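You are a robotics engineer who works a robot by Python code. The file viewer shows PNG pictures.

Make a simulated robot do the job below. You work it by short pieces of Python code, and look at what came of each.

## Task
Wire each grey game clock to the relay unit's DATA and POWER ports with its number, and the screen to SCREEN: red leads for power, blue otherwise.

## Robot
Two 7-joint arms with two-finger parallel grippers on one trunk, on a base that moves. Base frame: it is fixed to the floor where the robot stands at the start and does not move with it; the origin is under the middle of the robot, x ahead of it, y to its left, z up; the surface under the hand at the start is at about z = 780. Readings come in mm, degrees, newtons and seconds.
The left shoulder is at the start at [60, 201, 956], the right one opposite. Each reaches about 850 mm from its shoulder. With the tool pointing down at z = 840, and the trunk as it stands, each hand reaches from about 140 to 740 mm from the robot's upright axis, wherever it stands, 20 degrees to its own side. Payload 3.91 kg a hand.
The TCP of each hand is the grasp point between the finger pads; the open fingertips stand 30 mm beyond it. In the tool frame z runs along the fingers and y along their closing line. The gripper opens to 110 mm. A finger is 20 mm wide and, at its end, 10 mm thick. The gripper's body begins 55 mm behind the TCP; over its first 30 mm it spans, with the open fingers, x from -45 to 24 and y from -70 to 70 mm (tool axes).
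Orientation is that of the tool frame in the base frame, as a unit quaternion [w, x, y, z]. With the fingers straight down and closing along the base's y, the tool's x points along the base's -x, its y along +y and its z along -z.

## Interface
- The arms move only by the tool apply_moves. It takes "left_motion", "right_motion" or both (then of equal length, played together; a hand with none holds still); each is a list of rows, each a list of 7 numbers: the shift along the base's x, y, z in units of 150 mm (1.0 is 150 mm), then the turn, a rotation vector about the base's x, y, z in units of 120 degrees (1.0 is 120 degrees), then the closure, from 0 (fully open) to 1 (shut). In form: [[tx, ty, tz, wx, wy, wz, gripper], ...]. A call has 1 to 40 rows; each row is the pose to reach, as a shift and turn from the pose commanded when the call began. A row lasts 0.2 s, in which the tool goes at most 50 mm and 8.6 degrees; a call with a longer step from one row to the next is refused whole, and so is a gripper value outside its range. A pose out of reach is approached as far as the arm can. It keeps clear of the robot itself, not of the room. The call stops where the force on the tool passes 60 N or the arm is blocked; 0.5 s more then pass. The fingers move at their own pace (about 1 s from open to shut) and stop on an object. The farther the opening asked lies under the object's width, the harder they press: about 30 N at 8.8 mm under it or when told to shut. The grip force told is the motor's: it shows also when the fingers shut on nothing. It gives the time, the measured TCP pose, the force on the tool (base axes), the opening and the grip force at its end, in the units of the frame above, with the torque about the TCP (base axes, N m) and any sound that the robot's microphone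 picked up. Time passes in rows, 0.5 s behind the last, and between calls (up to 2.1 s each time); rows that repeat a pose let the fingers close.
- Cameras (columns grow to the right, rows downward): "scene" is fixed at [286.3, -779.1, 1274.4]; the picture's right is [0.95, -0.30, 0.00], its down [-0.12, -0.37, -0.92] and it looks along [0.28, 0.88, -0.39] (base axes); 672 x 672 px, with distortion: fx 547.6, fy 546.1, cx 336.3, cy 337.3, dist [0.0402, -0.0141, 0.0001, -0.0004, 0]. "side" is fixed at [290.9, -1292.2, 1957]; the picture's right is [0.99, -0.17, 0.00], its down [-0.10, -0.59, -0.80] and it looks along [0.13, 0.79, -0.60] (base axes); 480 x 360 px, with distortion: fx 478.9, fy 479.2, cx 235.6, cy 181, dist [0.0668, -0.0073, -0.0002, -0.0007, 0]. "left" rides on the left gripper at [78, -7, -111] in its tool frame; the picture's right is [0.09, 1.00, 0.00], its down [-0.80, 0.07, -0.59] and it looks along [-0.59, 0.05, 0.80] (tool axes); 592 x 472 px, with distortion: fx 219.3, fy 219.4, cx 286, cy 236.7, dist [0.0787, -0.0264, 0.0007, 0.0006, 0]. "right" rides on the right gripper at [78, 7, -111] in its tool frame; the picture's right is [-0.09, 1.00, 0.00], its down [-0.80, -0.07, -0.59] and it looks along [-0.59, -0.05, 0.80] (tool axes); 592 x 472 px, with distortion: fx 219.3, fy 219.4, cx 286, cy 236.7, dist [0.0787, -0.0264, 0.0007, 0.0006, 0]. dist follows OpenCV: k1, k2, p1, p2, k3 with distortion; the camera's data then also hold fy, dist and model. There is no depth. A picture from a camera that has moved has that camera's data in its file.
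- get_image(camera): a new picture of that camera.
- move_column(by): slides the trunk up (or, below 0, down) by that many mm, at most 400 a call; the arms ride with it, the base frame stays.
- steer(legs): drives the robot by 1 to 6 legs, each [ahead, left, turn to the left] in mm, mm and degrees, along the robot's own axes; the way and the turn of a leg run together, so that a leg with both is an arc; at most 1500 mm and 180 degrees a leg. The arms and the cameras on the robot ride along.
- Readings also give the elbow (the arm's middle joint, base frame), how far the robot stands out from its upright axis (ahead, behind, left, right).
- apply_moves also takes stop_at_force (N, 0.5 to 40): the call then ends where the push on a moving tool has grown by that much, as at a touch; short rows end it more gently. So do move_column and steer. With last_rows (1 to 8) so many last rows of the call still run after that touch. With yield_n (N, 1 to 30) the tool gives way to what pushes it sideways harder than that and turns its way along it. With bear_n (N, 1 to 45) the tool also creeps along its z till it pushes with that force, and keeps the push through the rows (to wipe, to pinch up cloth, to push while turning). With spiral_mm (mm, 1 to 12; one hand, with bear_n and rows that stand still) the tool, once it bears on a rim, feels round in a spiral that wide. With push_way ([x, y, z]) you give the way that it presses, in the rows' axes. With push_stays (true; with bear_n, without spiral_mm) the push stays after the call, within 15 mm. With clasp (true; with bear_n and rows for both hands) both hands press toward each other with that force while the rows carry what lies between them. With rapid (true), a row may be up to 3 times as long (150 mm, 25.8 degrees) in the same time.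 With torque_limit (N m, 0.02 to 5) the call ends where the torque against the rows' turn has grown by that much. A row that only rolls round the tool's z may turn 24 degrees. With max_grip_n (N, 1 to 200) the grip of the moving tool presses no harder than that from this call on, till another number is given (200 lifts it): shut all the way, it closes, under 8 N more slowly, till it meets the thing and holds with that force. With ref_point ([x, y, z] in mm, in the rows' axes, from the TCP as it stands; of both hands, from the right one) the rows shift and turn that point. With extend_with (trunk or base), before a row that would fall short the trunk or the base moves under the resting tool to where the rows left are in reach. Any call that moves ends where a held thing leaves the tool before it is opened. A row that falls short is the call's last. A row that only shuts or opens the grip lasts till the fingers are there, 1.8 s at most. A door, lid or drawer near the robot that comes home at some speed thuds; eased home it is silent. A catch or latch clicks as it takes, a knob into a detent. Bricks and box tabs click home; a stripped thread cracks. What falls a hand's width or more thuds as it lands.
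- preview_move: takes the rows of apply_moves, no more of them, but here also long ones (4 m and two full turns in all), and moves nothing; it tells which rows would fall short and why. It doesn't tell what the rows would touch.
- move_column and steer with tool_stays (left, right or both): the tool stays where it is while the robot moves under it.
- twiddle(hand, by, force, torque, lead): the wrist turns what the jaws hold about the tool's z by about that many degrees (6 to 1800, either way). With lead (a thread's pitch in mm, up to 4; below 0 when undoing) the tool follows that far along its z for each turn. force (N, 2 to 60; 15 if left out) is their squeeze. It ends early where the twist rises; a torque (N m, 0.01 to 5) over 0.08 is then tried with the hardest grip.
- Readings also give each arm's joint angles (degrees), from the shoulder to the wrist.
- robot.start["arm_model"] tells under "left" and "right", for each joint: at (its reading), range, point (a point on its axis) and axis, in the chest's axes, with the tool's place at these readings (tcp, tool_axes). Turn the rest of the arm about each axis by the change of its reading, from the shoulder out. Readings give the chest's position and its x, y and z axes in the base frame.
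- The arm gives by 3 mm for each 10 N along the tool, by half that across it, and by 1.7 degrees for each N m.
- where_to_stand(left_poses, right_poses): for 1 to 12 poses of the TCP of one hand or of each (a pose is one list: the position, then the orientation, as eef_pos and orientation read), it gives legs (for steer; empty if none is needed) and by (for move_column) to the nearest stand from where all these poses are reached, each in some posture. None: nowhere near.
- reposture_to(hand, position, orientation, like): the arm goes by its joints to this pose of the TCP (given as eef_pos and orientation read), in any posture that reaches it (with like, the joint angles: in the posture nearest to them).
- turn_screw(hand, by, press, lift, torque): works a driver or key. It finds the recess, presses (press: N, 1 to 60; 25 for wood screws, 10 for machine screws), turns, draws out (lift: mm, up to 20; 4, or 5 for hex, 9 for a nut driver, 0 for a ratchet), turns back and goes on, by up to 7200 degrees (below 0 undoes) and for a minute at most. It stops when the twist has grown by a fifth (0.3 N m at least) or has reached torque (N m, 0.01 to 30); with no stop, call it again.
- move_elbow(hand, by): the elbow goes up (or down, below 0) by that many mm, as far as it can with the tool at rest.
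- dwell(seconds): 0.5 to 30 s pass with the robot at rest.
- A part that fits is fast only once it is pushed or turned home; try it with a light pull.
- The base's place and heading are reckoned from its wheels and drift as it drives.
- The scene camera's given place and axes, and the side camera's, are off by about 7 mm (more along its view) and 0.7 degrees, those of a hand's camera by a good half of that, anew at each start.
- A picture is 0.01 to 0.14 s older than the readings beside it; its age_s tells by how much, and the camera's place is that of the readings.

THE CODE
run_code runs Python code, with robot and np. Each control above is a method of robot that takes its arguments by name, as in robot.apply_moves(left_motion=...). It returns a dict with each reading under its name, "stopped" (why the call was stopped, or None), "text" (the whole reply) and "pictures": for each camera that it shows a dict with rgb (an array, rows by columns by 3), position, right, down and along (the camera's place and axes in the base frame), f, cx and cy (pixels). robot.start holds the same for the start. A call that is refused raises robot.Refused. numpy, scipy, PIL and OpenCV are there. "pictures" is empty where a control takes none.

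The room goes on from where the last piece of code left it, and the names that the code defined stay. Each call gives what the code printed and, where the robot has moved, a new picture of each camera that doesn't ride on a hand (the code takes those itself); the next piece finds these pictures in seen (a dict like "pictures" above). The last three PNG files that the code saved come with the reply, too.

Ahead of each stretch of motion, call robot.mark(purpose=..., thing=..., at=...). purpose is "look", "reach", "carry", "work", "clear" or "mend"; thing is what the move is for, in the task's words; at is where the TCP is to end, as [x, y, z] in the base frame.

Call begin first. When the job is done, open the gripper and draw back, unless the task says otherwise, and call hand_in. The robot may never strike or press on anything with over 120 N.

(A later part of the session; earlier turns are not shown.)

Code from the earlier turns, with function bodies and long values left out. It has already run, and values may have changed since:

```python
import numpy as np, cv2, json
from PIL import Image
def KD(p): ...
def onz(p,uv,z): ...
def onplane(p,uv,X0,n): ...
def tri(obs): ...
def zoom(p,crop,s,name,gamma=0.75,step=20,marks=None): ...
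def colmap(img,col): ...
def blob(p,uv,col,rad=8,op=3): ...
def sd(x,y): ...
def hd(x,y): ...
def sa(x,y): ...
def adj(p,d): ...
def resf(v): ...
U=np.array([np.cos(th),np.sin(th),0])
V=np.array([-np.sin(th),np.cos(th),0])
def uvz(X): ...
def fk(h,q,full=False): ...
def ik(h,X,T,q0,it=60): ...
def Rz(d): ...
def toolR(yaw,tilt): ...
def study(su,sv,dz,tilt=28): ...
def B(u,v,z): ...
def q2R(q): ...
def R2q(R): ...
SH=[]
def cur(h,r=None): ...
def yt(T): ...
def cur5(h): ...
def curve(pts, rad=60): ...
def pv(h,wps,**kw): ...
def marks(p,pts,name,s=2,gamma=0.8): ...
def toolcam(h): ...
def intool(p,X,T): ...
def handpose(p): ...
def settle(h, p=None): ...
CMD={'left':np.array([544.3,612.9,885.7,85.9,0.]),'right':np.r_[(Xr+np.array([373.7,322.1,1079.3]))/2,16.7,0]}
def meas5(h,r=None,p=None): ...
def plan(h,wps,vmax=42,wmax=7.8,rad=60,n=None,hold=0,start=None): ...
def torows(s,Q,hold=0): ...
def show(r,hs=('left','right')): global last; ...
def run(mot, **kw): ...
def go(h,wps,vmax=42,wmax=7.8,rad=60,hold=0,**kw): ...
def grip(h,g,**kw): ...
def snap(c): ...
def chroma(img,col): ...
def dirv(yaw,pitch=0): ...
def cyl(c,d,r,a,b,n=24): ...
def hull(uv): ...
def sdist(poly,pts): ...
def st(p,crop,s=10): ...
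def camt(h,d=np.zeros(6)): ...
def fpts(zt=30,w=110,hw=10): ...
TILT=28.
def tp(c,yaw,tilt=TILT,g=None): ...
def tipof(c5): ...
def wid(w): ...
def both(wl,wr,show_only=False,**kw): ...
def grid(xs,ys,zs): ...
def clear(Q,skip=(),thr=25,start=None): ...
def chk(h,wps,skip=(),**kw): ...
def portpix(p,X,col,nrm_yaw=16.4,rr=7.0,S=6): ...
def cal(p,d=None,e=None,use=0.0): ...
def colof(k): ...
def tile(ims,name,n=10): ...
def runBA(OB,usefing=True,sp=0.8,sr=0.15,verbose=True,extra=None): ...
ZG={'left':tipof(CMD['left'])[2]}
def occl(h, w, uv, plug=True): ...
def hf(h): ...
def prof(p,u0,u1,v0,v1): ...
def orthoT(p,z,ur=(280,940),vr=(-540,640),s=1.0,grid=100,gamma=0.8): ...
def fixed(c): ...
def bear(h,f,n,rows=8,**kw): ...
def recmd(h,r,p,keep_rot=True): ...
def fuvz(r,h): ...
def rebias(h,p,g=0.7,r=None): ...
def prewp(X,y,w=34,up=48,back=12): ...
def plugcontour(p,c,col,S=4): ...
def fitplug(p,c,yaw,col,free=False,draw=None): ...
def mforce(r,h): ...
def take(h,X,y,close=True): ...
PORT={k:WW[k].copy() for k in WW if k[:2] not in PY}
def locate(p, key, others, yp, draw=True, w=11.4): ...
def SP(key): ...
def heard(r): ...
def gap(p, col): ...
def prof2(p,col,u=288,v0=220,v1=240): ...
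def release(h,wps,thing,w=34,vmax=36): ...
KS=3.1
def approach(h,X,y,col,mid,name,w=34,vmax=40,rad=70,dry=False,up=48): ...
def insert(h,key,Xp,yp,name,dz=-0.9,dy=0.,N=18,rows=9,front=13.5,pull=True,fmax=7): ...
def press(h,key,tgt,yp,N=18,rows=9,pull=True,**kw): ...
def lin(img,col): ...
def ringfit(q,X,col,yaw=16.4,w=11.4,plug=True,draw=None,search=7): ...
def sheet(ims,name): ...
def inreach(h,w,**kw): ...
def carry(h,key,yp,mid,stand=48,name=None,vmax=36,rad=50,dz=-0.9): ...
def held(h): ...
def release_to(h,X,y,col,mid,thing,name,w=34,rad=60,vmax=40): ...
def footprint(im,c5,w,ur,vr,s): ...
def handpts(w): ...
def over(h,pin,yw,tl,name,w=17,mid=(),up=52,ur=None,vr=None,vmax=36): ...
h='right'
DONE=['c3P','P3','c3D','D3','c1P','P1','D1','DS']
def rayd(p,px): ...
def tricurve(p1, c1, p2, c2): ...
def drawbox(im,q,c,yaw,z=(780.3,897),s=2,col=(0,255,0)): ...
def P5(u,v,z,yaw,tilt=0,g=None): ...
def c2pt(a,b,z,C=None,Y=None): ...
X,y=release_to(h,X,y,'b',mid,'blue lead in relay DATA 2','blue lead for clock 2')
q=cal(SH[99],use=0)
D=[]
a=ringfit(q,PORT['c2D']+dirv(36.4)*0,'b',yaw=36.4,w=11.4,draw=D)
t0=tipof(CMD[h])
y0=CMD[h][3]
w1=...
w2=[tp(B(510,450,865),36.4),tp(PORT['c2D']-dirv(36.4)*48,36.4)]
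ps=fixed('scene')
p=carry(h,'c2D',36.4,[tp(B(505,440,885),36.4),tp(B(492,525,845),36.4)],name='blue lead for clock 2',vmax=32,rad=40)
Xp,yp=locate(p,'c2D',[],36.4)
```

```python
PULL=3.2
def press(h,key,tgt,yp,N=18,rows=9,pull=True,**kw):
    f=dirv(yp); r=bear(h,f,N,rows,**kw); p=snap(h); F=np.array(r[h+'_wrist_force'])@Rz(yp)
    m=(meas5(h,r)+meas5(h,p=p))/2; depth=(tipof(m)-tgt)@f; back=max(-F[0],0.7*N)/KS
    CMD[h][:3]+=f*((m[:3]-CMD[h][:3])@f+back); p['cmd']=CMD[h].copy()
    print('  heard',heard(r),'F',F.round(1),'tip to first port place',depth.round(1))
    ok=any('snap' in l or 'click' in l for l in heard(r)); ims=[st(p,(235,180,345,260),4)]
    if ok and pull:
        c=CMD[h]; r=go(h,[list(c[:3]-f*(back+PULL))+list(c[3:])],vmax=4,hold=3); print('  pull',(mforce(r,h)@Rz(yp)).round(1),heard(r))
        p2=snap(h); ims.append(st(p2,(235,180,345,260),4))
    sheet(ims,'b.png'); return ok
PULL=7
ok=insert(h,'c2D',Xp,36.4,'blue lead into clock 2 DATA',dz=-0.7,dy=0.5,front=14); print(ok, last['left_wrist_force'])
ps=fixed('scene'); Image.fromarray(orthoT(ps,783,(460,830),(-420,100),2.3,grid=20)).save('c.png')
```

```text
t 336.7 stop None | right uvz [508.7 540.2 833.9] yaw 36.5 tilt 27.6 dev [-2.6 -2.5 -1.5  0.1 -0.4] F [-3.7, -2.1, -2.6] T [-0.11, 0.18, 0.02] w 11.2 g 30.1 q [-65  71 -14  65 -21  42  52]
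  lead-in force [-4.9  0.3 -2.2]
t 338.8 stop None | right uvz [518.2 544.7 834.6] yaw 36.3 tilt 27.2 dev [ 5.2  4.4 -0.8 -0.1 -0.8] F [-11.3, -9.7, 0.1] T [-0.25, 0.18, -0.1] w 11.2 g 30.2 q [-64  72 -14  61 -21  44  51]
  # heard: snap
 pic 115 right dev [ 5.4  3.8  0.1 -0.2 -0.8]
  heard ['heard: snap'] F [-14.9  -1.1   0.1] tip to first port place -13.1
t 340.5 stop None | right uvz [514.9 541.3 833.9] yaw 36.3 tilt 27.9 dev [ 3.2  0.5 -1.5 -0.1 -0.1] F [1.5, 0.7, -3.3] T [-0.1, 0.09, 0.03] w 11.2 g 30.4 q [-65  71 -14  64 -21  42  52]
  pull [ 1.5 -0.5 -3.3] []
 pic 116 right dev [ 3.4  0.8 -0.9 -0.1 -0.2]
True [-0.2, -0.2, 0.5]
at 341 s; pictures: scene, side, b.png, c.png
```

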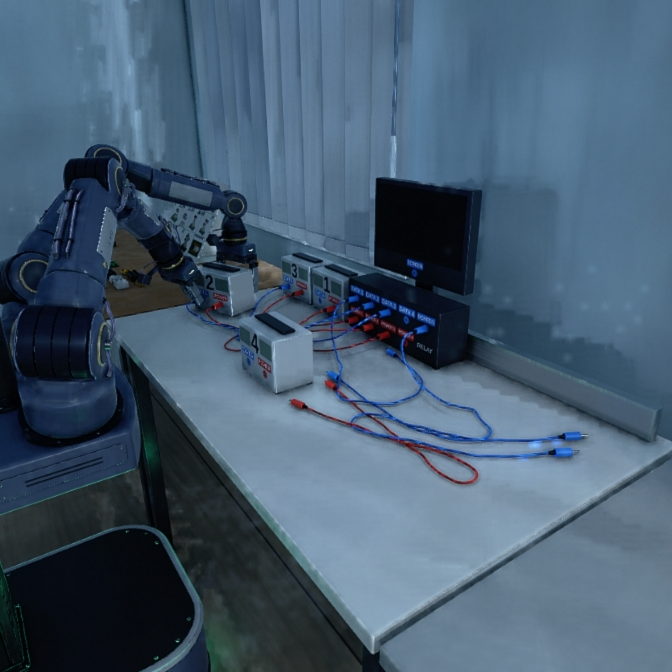

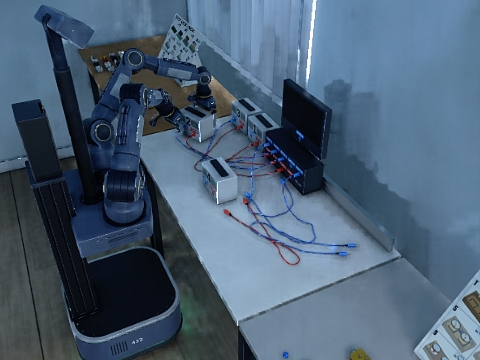

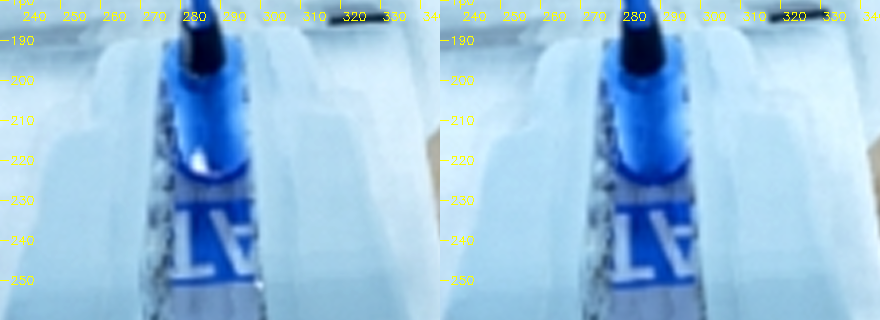

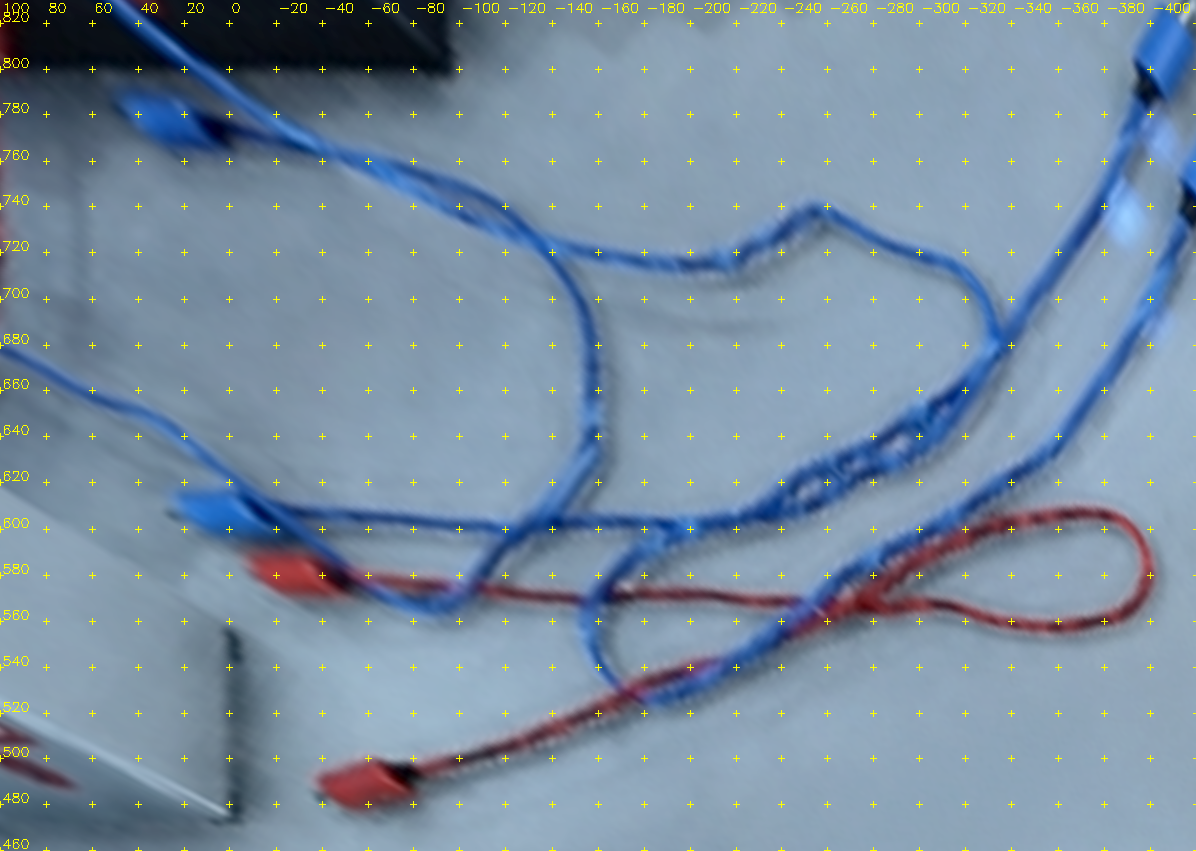

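```python
DONE.append('c2D'); PULL=4
t0=tipof(CMD[h]); f=dirv(36.4)
pin=B(662,-158,783)
mid=[tp(t0-f*30+[0,0,70],36.4,TILT,wid(30)),tp(B(520,330,950),34,20),tp(B(620,60,965),26,6),tp(B(655,-140,920),20,-4)]
robot.mark(purpose='clear',thing='blue lead in clock 2 DATA',at=mid[0][:3])
r=grip(h,wid(30)); p=snap(h); rebias(h,p,0.7)
p=over(h,pin,19,-6,'blue lead for clock 1',w=17,mid=mid,vmax=40)
Image.fromarray(cv2.resize(p['rgb'],None,fx=2,fy=2,interpolation=cv2.INTER_CUBIC)).save('b.png')
```

```text
t 341.3 stop None | right uvz [513.8 541.5 835.6] yaw 36.3 tilt 27.7 dev [ 2.1  0.3  0.2 -0.1 -0.3] F [1.0, 0.2, -0.3] T [-0.04, 0.0, 0.0] w 29.7 g 0.0 q [-65  71 -14  64 -21  43  52]
 pic 117 right dev [ 1.4 -0.3  1.  -0.  -0.2]
right 23 rows clear: {('finger', 'c2'): (11.2, 0), ('body', 'c2'): (21.1, 0)}
t 346.9 stop None | right uvz [ 667.1 -158.7  863. ] yaw 19.0 tilt -5.8 dev [ 2.2 -0.3 -1.8  0.   0.2] F [0.2, -0.3, 0.1] T [-0.01, 0.03, 0.0] w 17.6 g 0.1 q [  8  51 -19  48  -6  81 -20]
 pic 118 right dev [ 2.2 -0.8 -0.2  0.1  0. ]
at 347 s; pictures: scene, side, a.png, b.png
```

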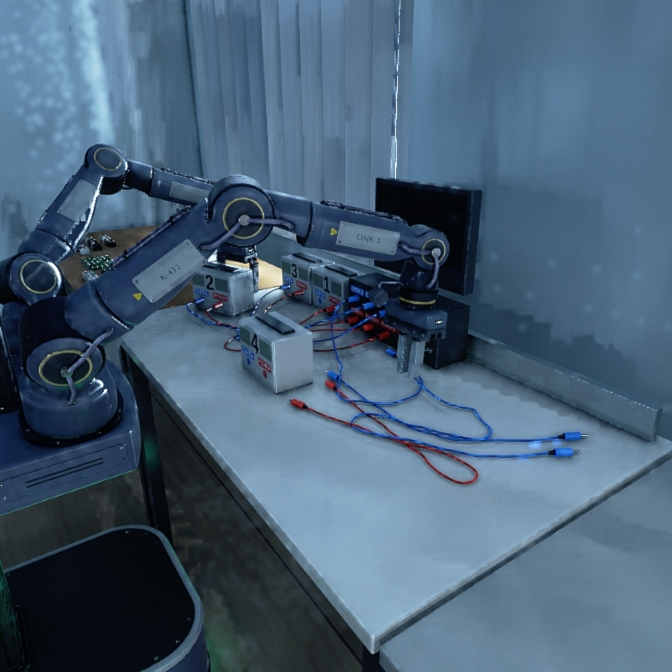

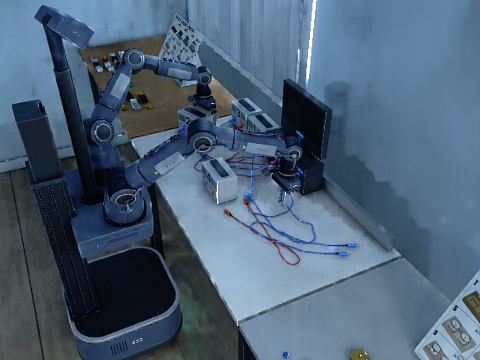

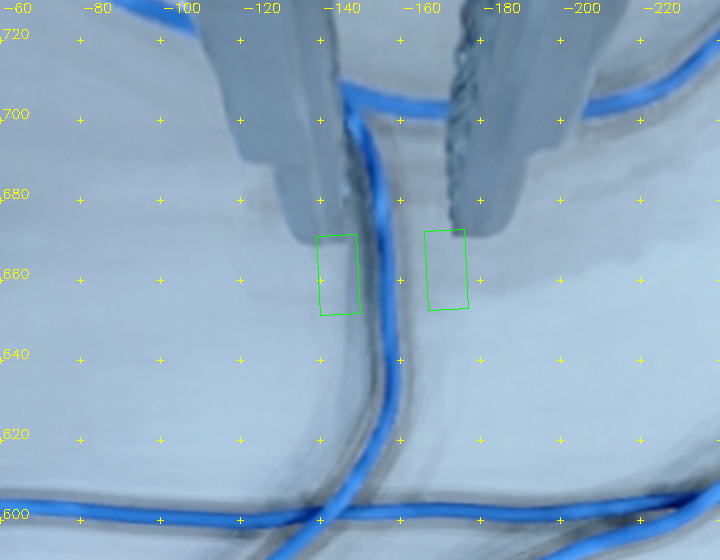

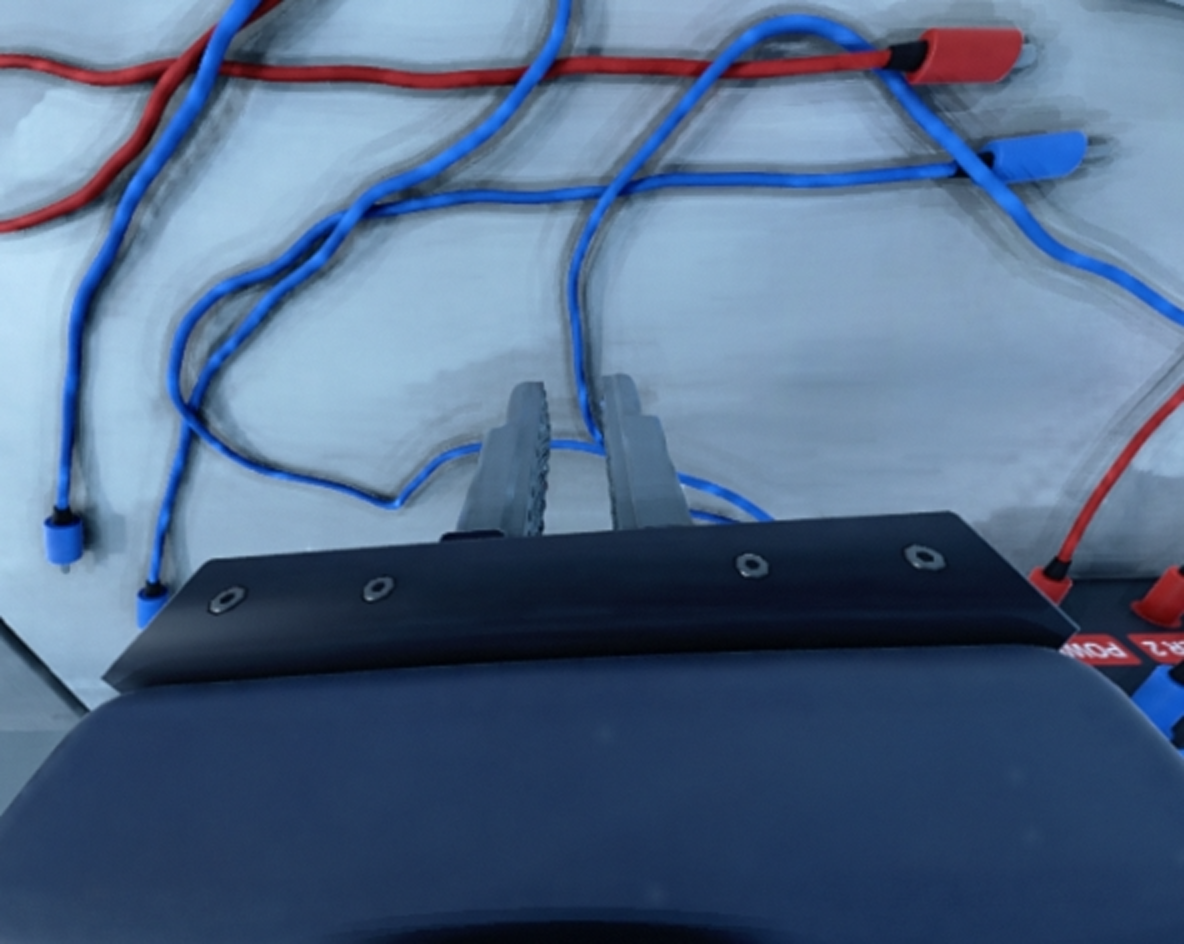

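```python
pin=B(664,-156.5,782.0)
r=go(h,[tp(pin+[0,0,20],20,-6),tp(pin,20,-6)],vmax=15,rad=10,hold=3); fz=mforce(r,h)[2]; print(fz)
if fz<0.8:
    pin[2]-=1.3; r=go(h,[tp(pin,20,-6)],hold=2); fz=mforce(r,h)[2]; print(fz)
if 0.8<=fz<12:
    pin[2]+=max(0,(fz-0.5)/3); r=go(h,[tp(pin,20,-6,1.0)],hold=4)
p=snap(h); Image.fromarray(st(p,(235,130,345,260),6)).save('a.png')
```

```text
t 348.6 stop None | right uvz [ 669.  -155.6  812.4] yaw 20.0 tilt -6.2 dev [ 1.6  1.2  0.6 -0.  -0.2] F [-0.2, -0.3, 0.8] T [-0.02, 0.0, 0.01] w 17.6 g 0.0 q [  9  54 -19  51  -6  75 -20]
0.06
t 349.3 stop None | right uvz [ 667.7 -154.9  811.6] yaw 20.0 tilt -6.2 dev [ 0.2  1.5  1.1 -0.  -0.2] F [0.0, 0.2, 0.5] T [-0.01, 0.01, 0.02] w 17.6 g 0.1 q [  9  55 -19  51  -6  75 -20]
-0.04
 pic 119 right dev [ 0.8  1.7  1.3 -0.1 -0.2]
at 349 s; pictures: scene, side, a.png
```

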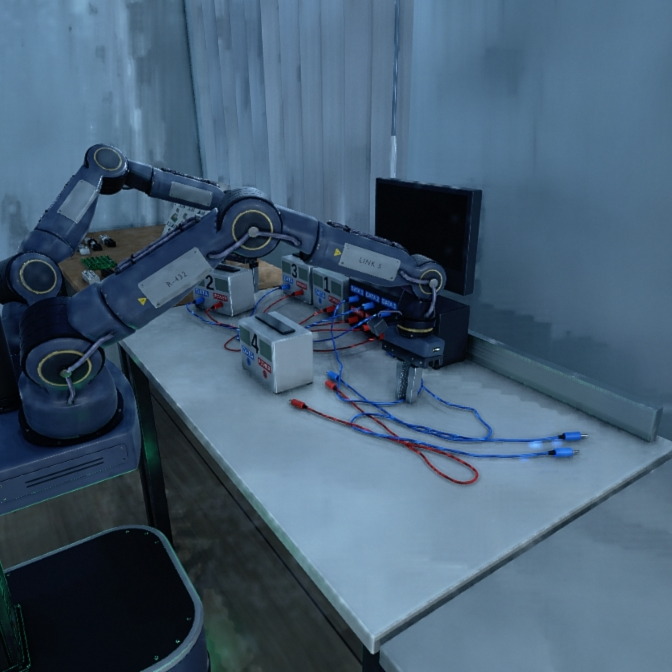

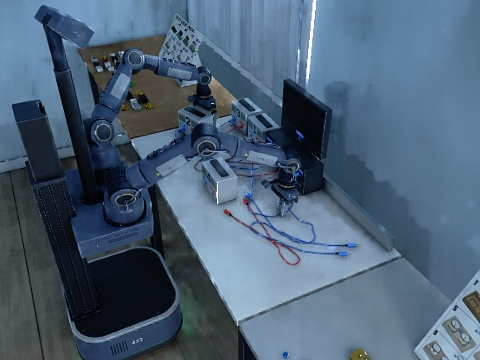

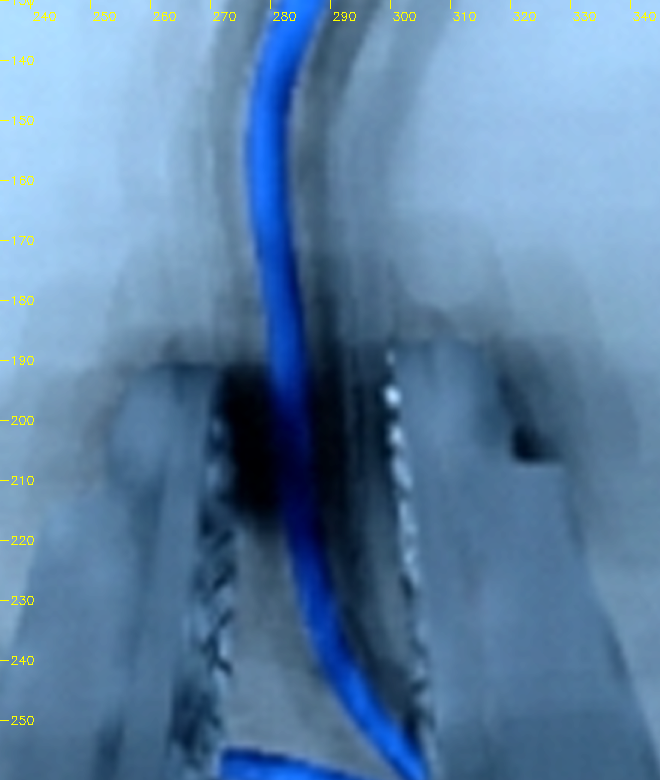

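```python
pin[2]-=0.9; r=go(h,[tp(pin,20,-6,1.0)],hold=4); print(mforce(r,h))
t0=tipof(CMD[h])
w=[tp(t0+[0,0,12]-U*12+V*8,22,-6),tp(B(585,-100,832),48,-6),tp(B(520,-80,836),82,-6),tp(B(460,-78,815),102,-6)]
print(chk(h,w,vmax=22,rad=40),inreach(h,w,vmax=22,rad=40))
```

```text
t 350.9 stop None | right uvz [ 670.  -155.1  811.4] yaw 20.0 tilt -6.2 dev [ 2.4  2.   1.8 -0.  -0.2] F [0.0, 0.9, 2.0] T [0.0, -0.01, 0.0] w 3.0 g 30.0 q [  9  55 -19  50  -6  75 -20]
[0.47 0.34 1.84]
right 14 rows clear: {('finger', 'table'): (0.7, 0), ('body', 'c4'): (6.3, 10)}
{('finger', 'table'): (0.7, 0), ('body', 'c4'): (6.3, 10)} True
at 351 s; pictures: scene, side
```

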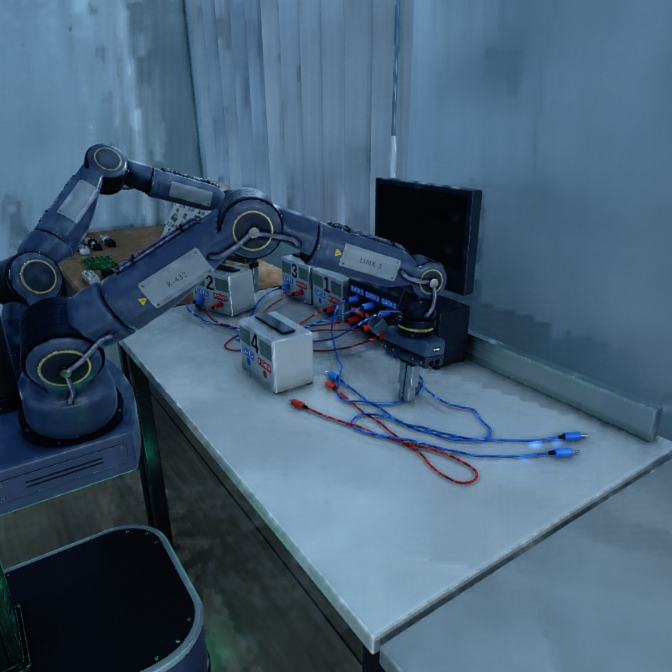

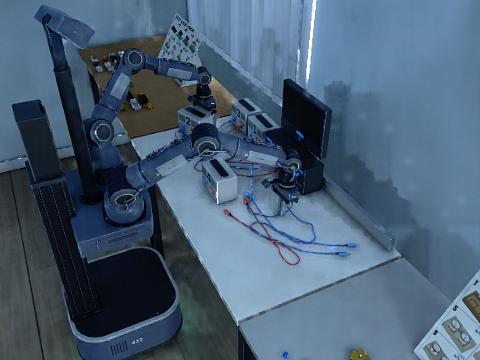

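```python
w=[tp(t0+[0,0,12]-U*12+V*8,22,-6),tp(B(585,-108,834),42,-6),tp(B(520,-96,838),68,-6),tp(B(468,-94,826),84,-6)]
o=chk(h,w,vmax=22,rad=40); print(inreach(h,w,vmax=22,rad=40))
robot.mark(purpose='carry',thing='blue lead for clock 1, away from the relay',at=w[-1][:3])
r=go(h,w,vmax=22,rad=40)
p=snap(h); Image.fromarray(cv2.resize(p['rgb'],None,fx=2,fy=2,interpolation=cv2.INTER_CUBIC)).save('b.png')
ps=fixed('scene'); Image.fromarray(st(ps,(270,320,450,450),6.3)).save('a.png'); pd_=fixed('side'); Image.fromarray(st(pd_,(200,150,330,250),8)).save('c.png')
```

```text
right 12 rows clear: {('finger', 'table'): (0.7, 0), ('body', 'c4'): (13.6, 9)}
True
t 353.7 stop None | right uvz [469.6 -90.7 856. ] yaw 84.1 tilt -5.9 dev [0.3 0.5 0.2 0.1 0.1] F [0.2, 0.8, 0.9] T [-0.02, 0.01, -0.03] w 3.0 g 30.2 q [  0  17 -14 111 -28  52 -63]
 pic 120 right dev [ 0.8  1.3 -0.1 -0.  -0.1]
at 355 s; pictures: scene, side, b.png, a.png, c.png
```

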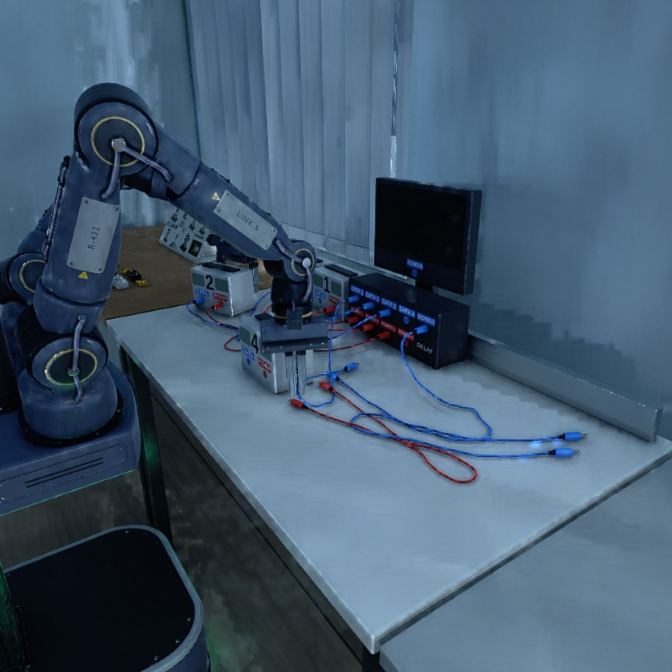

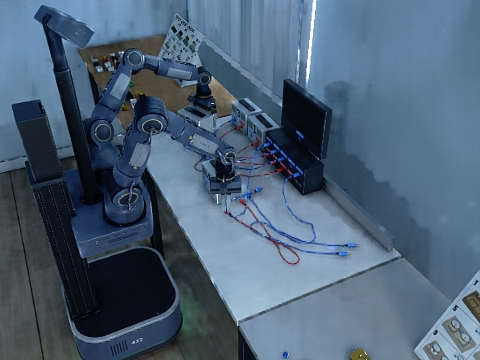

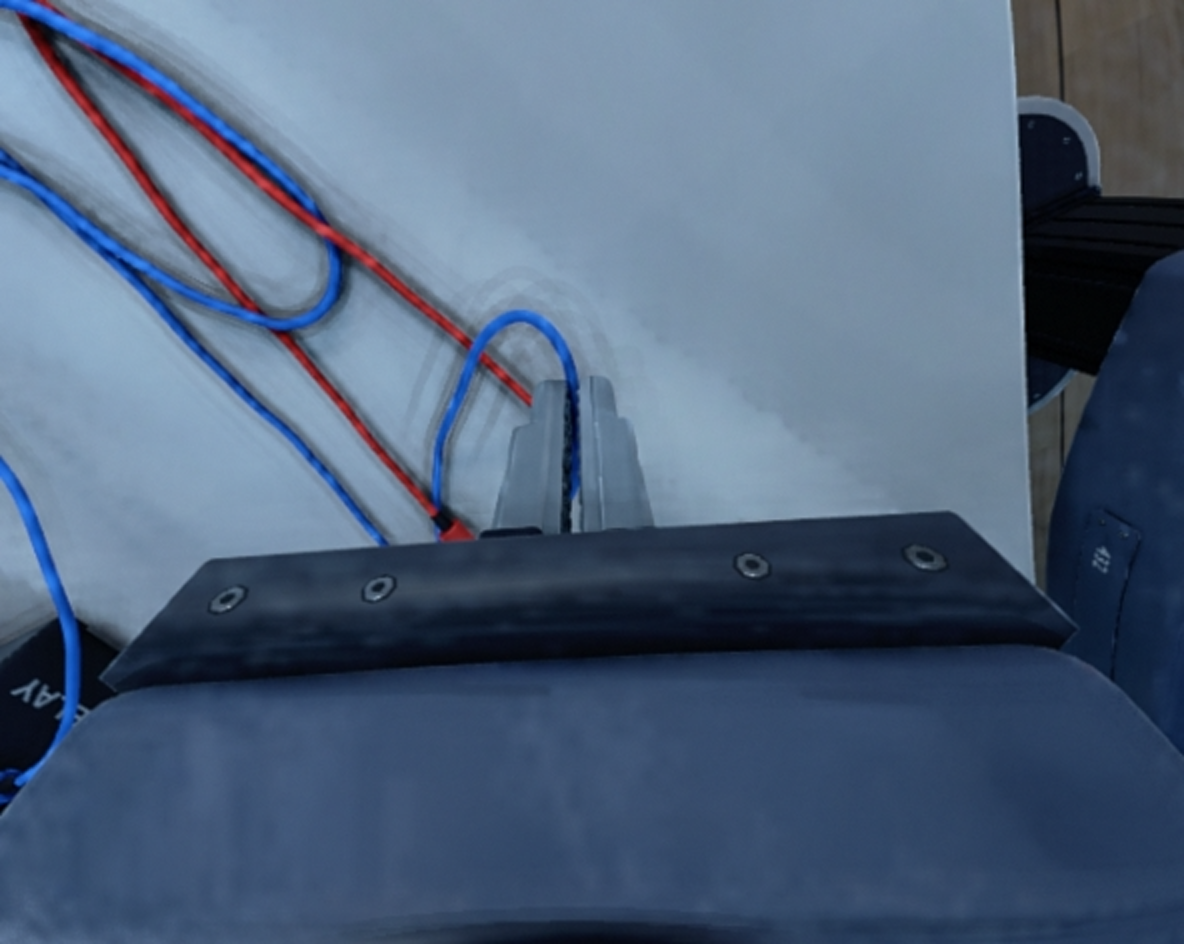

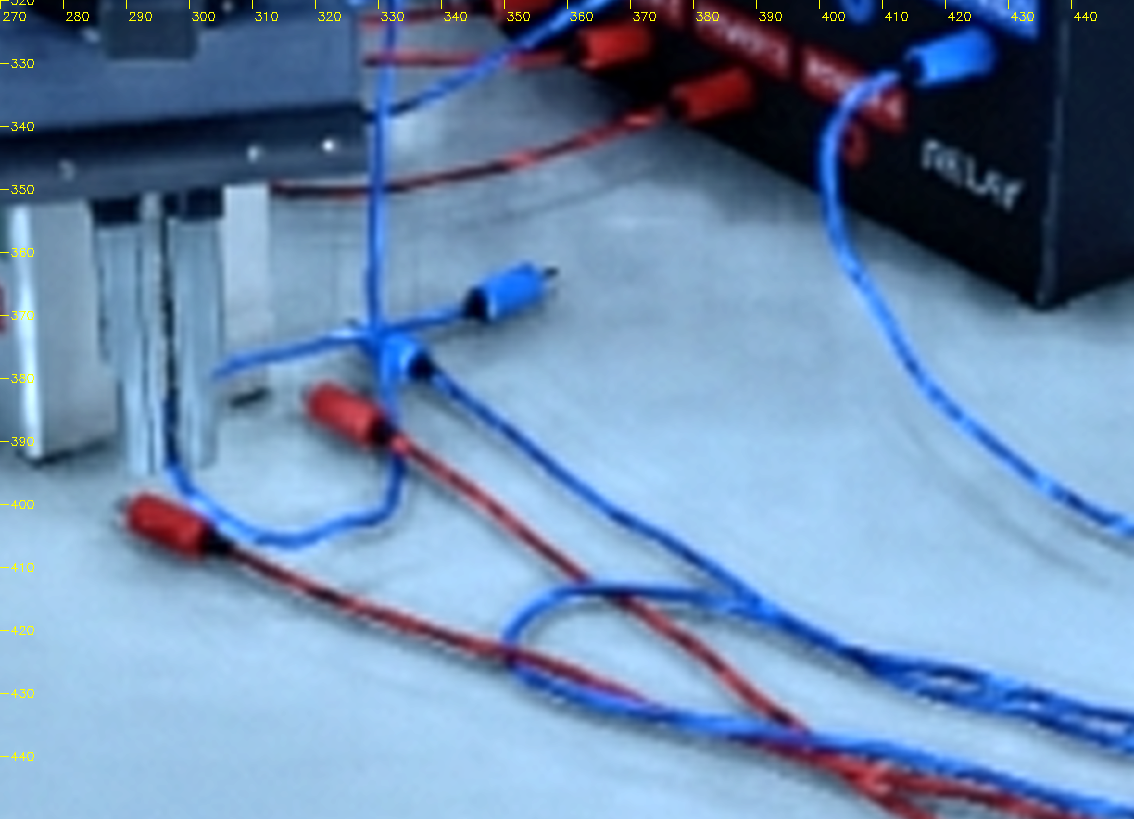

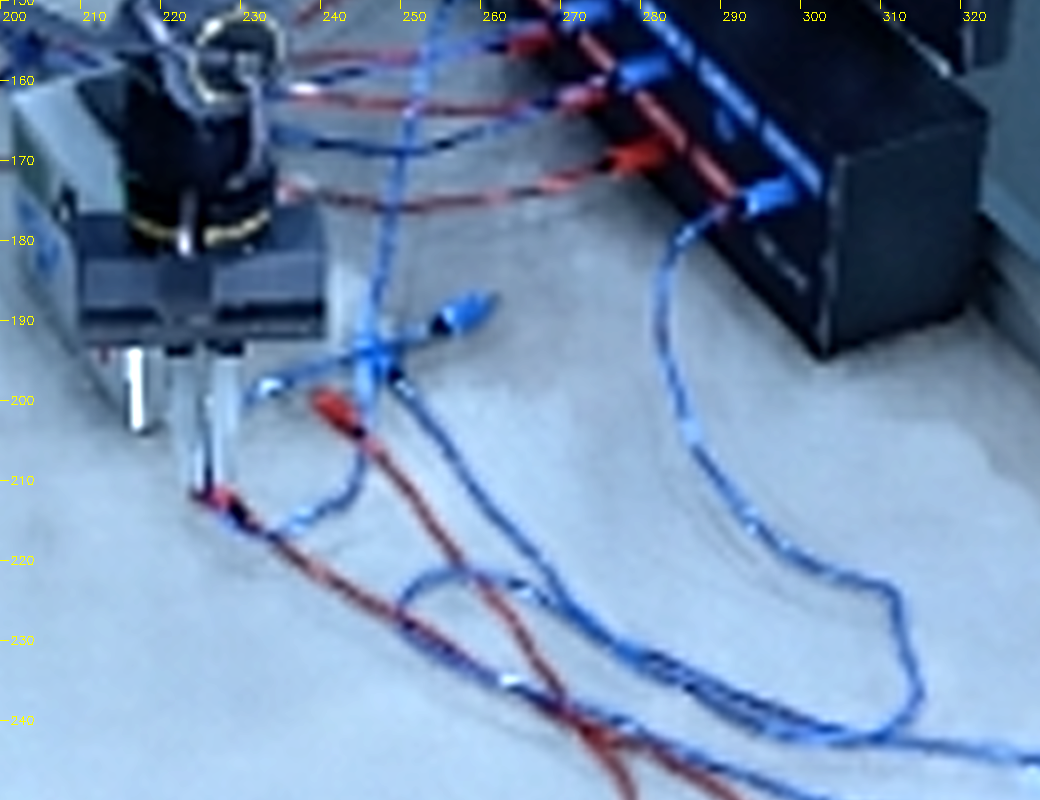

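```python
robot.mark(purpose='clear',thing='blue lead for clock 1',at=tp(tipof(CMD[h])+[0,0,40],84,-6)[:3])
r=grip(h,wid(26)); r=robot.dwell(seconds=0.5) if False else r
ps=fixed('scene'); Image.fromarray(st(ps,(270,330,420,440),7.5)).save('a.png')
Image.fromarray(orthoT(ps,785,(440,760),(-220,80),3.4,grid=20)).save('c.png')
```

```text
t 355.6 stop None | right uvz [470.  -90.4 854.1] yaw 84.0 tilt -6.0 dev [ 0.6  0.9 -1.7 -0.  -0. ] F [-0.3, 0.2, 0.0] T [0.01, -0.01, -0.02] w 25.7 g 0.0 q [  0  17 -14 110 -27  52 -63]
at 356 s; pictures: scene, side, a.png, c.png
```

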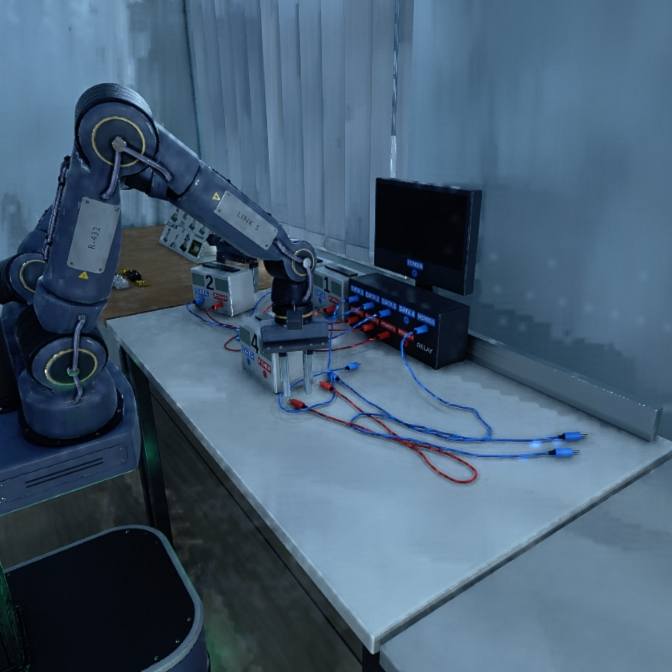

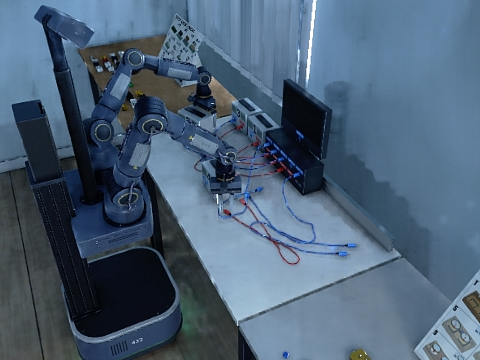

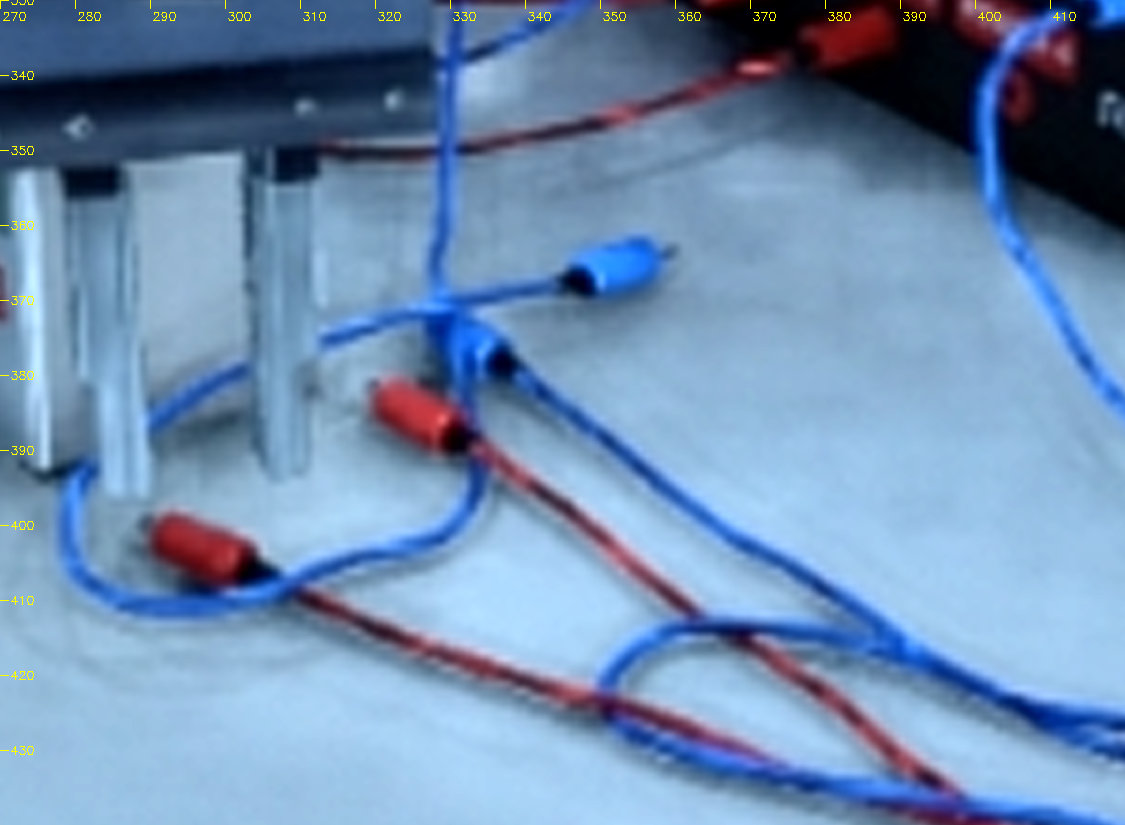

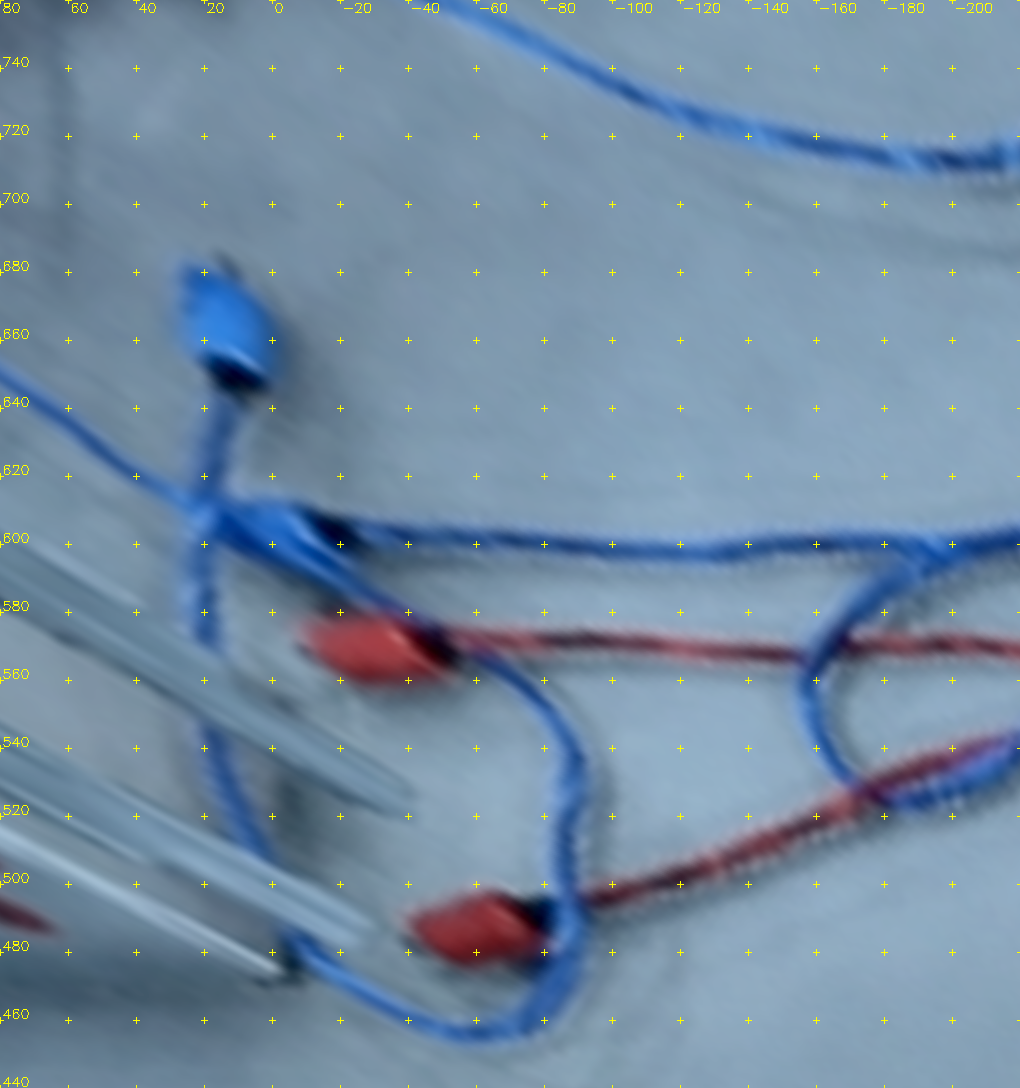

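```python
t0=tipof(CMD[h]); pin=B(569,-103,783)
p=over(h,pin,105,-6,'red lead for clock 4',w=15,mid=[tp(t0+[0,0,22]+U*25-V*4,90,-6,wid(20))],vmax=28)
Image.fromarray(cv2.resize(p['rgb'],None,fx=2,fy=2,interpolation=cv2.INTER_CUBIC)).save('b.png')
```

```text
right 6 rows clear: {}
t 357.7 stop None | right uvz [569.6 -99.1 864.8] yaw 105.0 tilt -6.3 dev [ 0.3  0.9 -0.  -0.  -0.3] F [0.0, 0.3, -0.1] T [-0.02, -0.01, 0.02] w 15.5 g 0.1 q [  4  29  -8  90 -26  59 -86]
 pic 121 right dev [ 0.4  1.  -0.3 -0.1 -0.3]
at 358 s; pictures: scene, side, a.png, b.png
```

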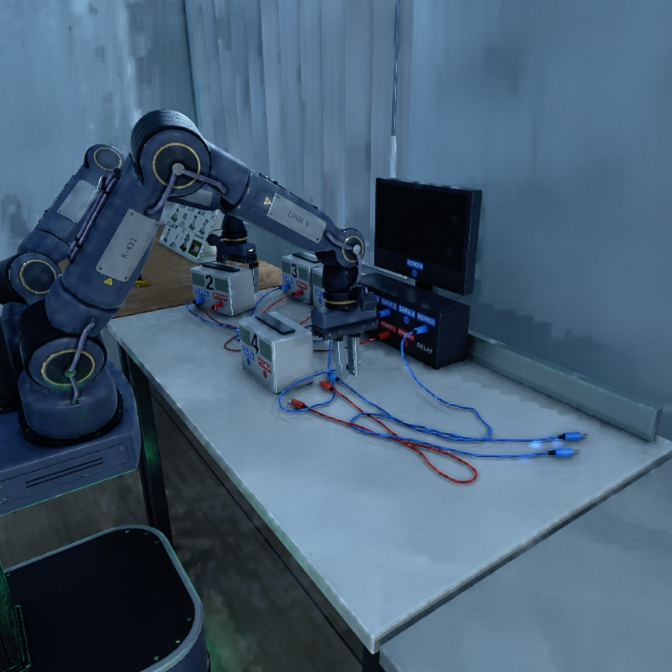

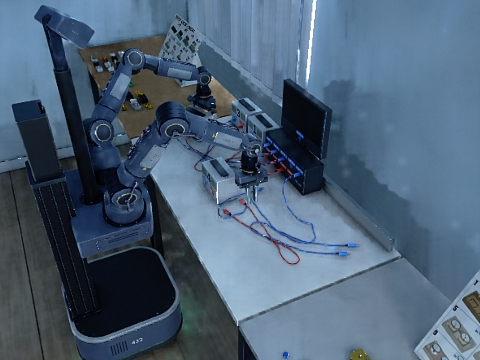

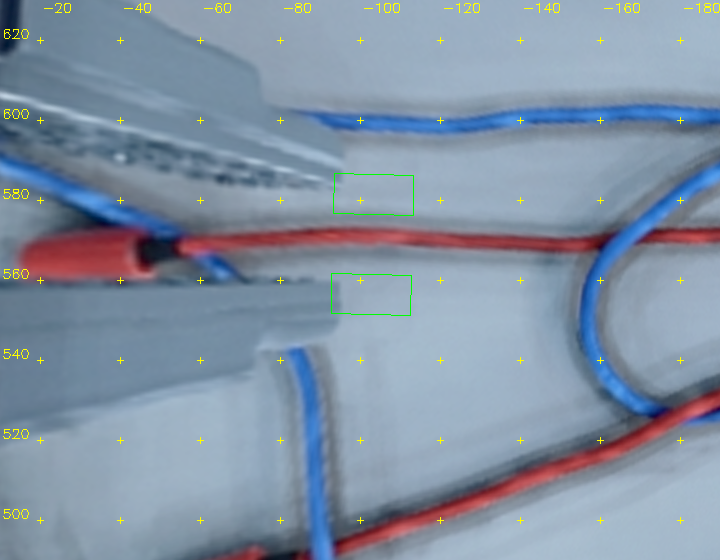

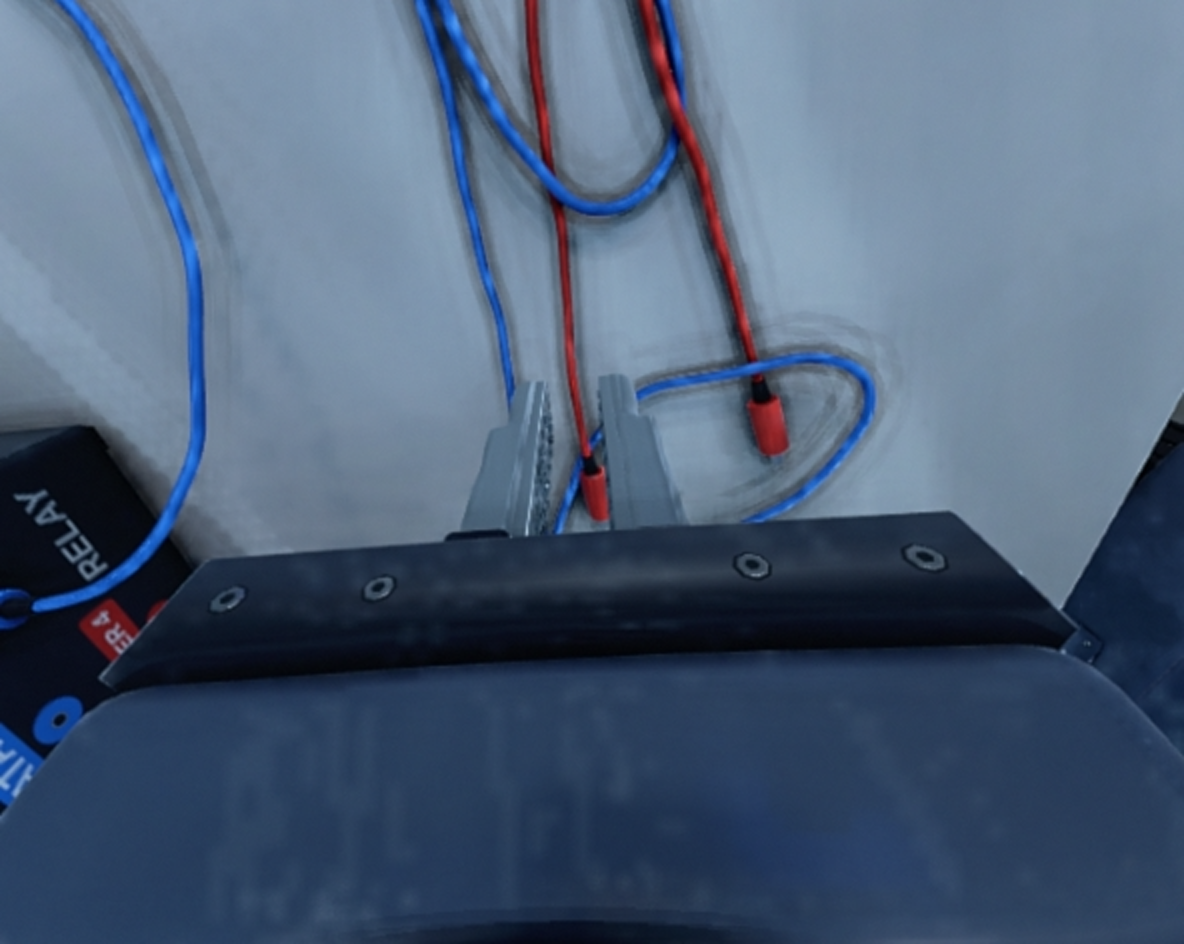

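```python
def pinch(h,pin,yw,tl):
    pin=np.array(pin,float)
    r=go(h,[tp(pin+[0,0,20],yw,tl),tp(pin,yw,tl)],vmax=15,rad=10,hold=3); fz=mforce(r,h)[2]; print('  Fz',fz)
    if fz>14: print('  NOT closing'); return False
    pin[2]+=(fz-1)/3 if fz>0.8 else -1.0
    r=go(h,[tp(pin,yw,tl,1.0)],hold=4); return 2<r[h+'_gripper_width']<4.2
ok=pinch(h,B(570.5,-99,781.0),106.4,-6); print(ok)
if ok:
    t0=tipof(CMD[h]); dest=B(622,-112,787)
    w=[tp(t0+[0,0,36],104,-6),tp(dest+[0,0,32],68,-6),tp(dest,68,-6)]
    print(chk(h,w,vmax=22,rad=20),inreach(h,w,vmax=22,rad=20))
    robot.mark(purpose='carry',thing='red lead for clock 4, off the blue lead',at=w[-1][:3])
    r=go(h,w,vmax=22,rad=20,hold=1)
    robot.mark(purpose='clear',thing='red lead for clock 4',at=tp(dest+[0,0,40],68,-6)[:3])
    r=grip(h,wid(18))
ps=fixed('scene'); Image.fromarray(st(ps,(270,330,440,450),6.5)).save('a.png')
Image.fromarray(orthoT(ps,785,(440,760),(-220,80),3.4,grid=20)).save('c.png')
```

```text
t 359.6 stop None | right uvz [571.3 -94.3 810.8] yaw 106.4 tilt -6.0 dev [ 0.3  1.7 -0.   0.  -0. ] F [-0.3, -0.6, 0.9] T [0.01, -0.03, 0.03] w 15.5 g 0.1 q [  6  34  -8  92 -27  51 -86]
  Fz 0.95
t 361.2 stop None | right uvz [571.1 -94.4 810.8] yaw 106.4 tilt -5.9 dev [ 0.1  1.6 -0.   0.   0.1] F [1.6, -0.2, 2.2] T [0.05, -0.03, -0.01] w 3.1 g 29.8 q [  6  34  -8  92 -27  51 -86]
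True
right 9 rows clear: {('finger', 'table'): (3.0, 0)}
{('finger', 'table'): (3.0, 0)} True
t 363.6 stop None | right uvz [ 624.7 -107.6  816.7] yaw 68.1 tilt -6.2 dev [ 0.2  2.1 -0.1  0.1 -0.2] F [-0.6, 0.2, 0.7] T [0.02, 0.04, 0.0] w 3.1 g 30.0 q [  2  44 -16  74 -16  62 -57]
t 364.4 stop None | right uvz [ 624.2 -108.   816.9] yaw 68.1 tilt -6.2 dev [-0.2  1.5  0.1  0.1 -0.2] F [-0.5, 0.6, 0.1] T [-0.01, 0.03, 0.02] w 17.9 g 0.0 q [  2  44 -16  74 -16  62 -57]
at 364 s; pictures: scene, side, a.png, c.png
```

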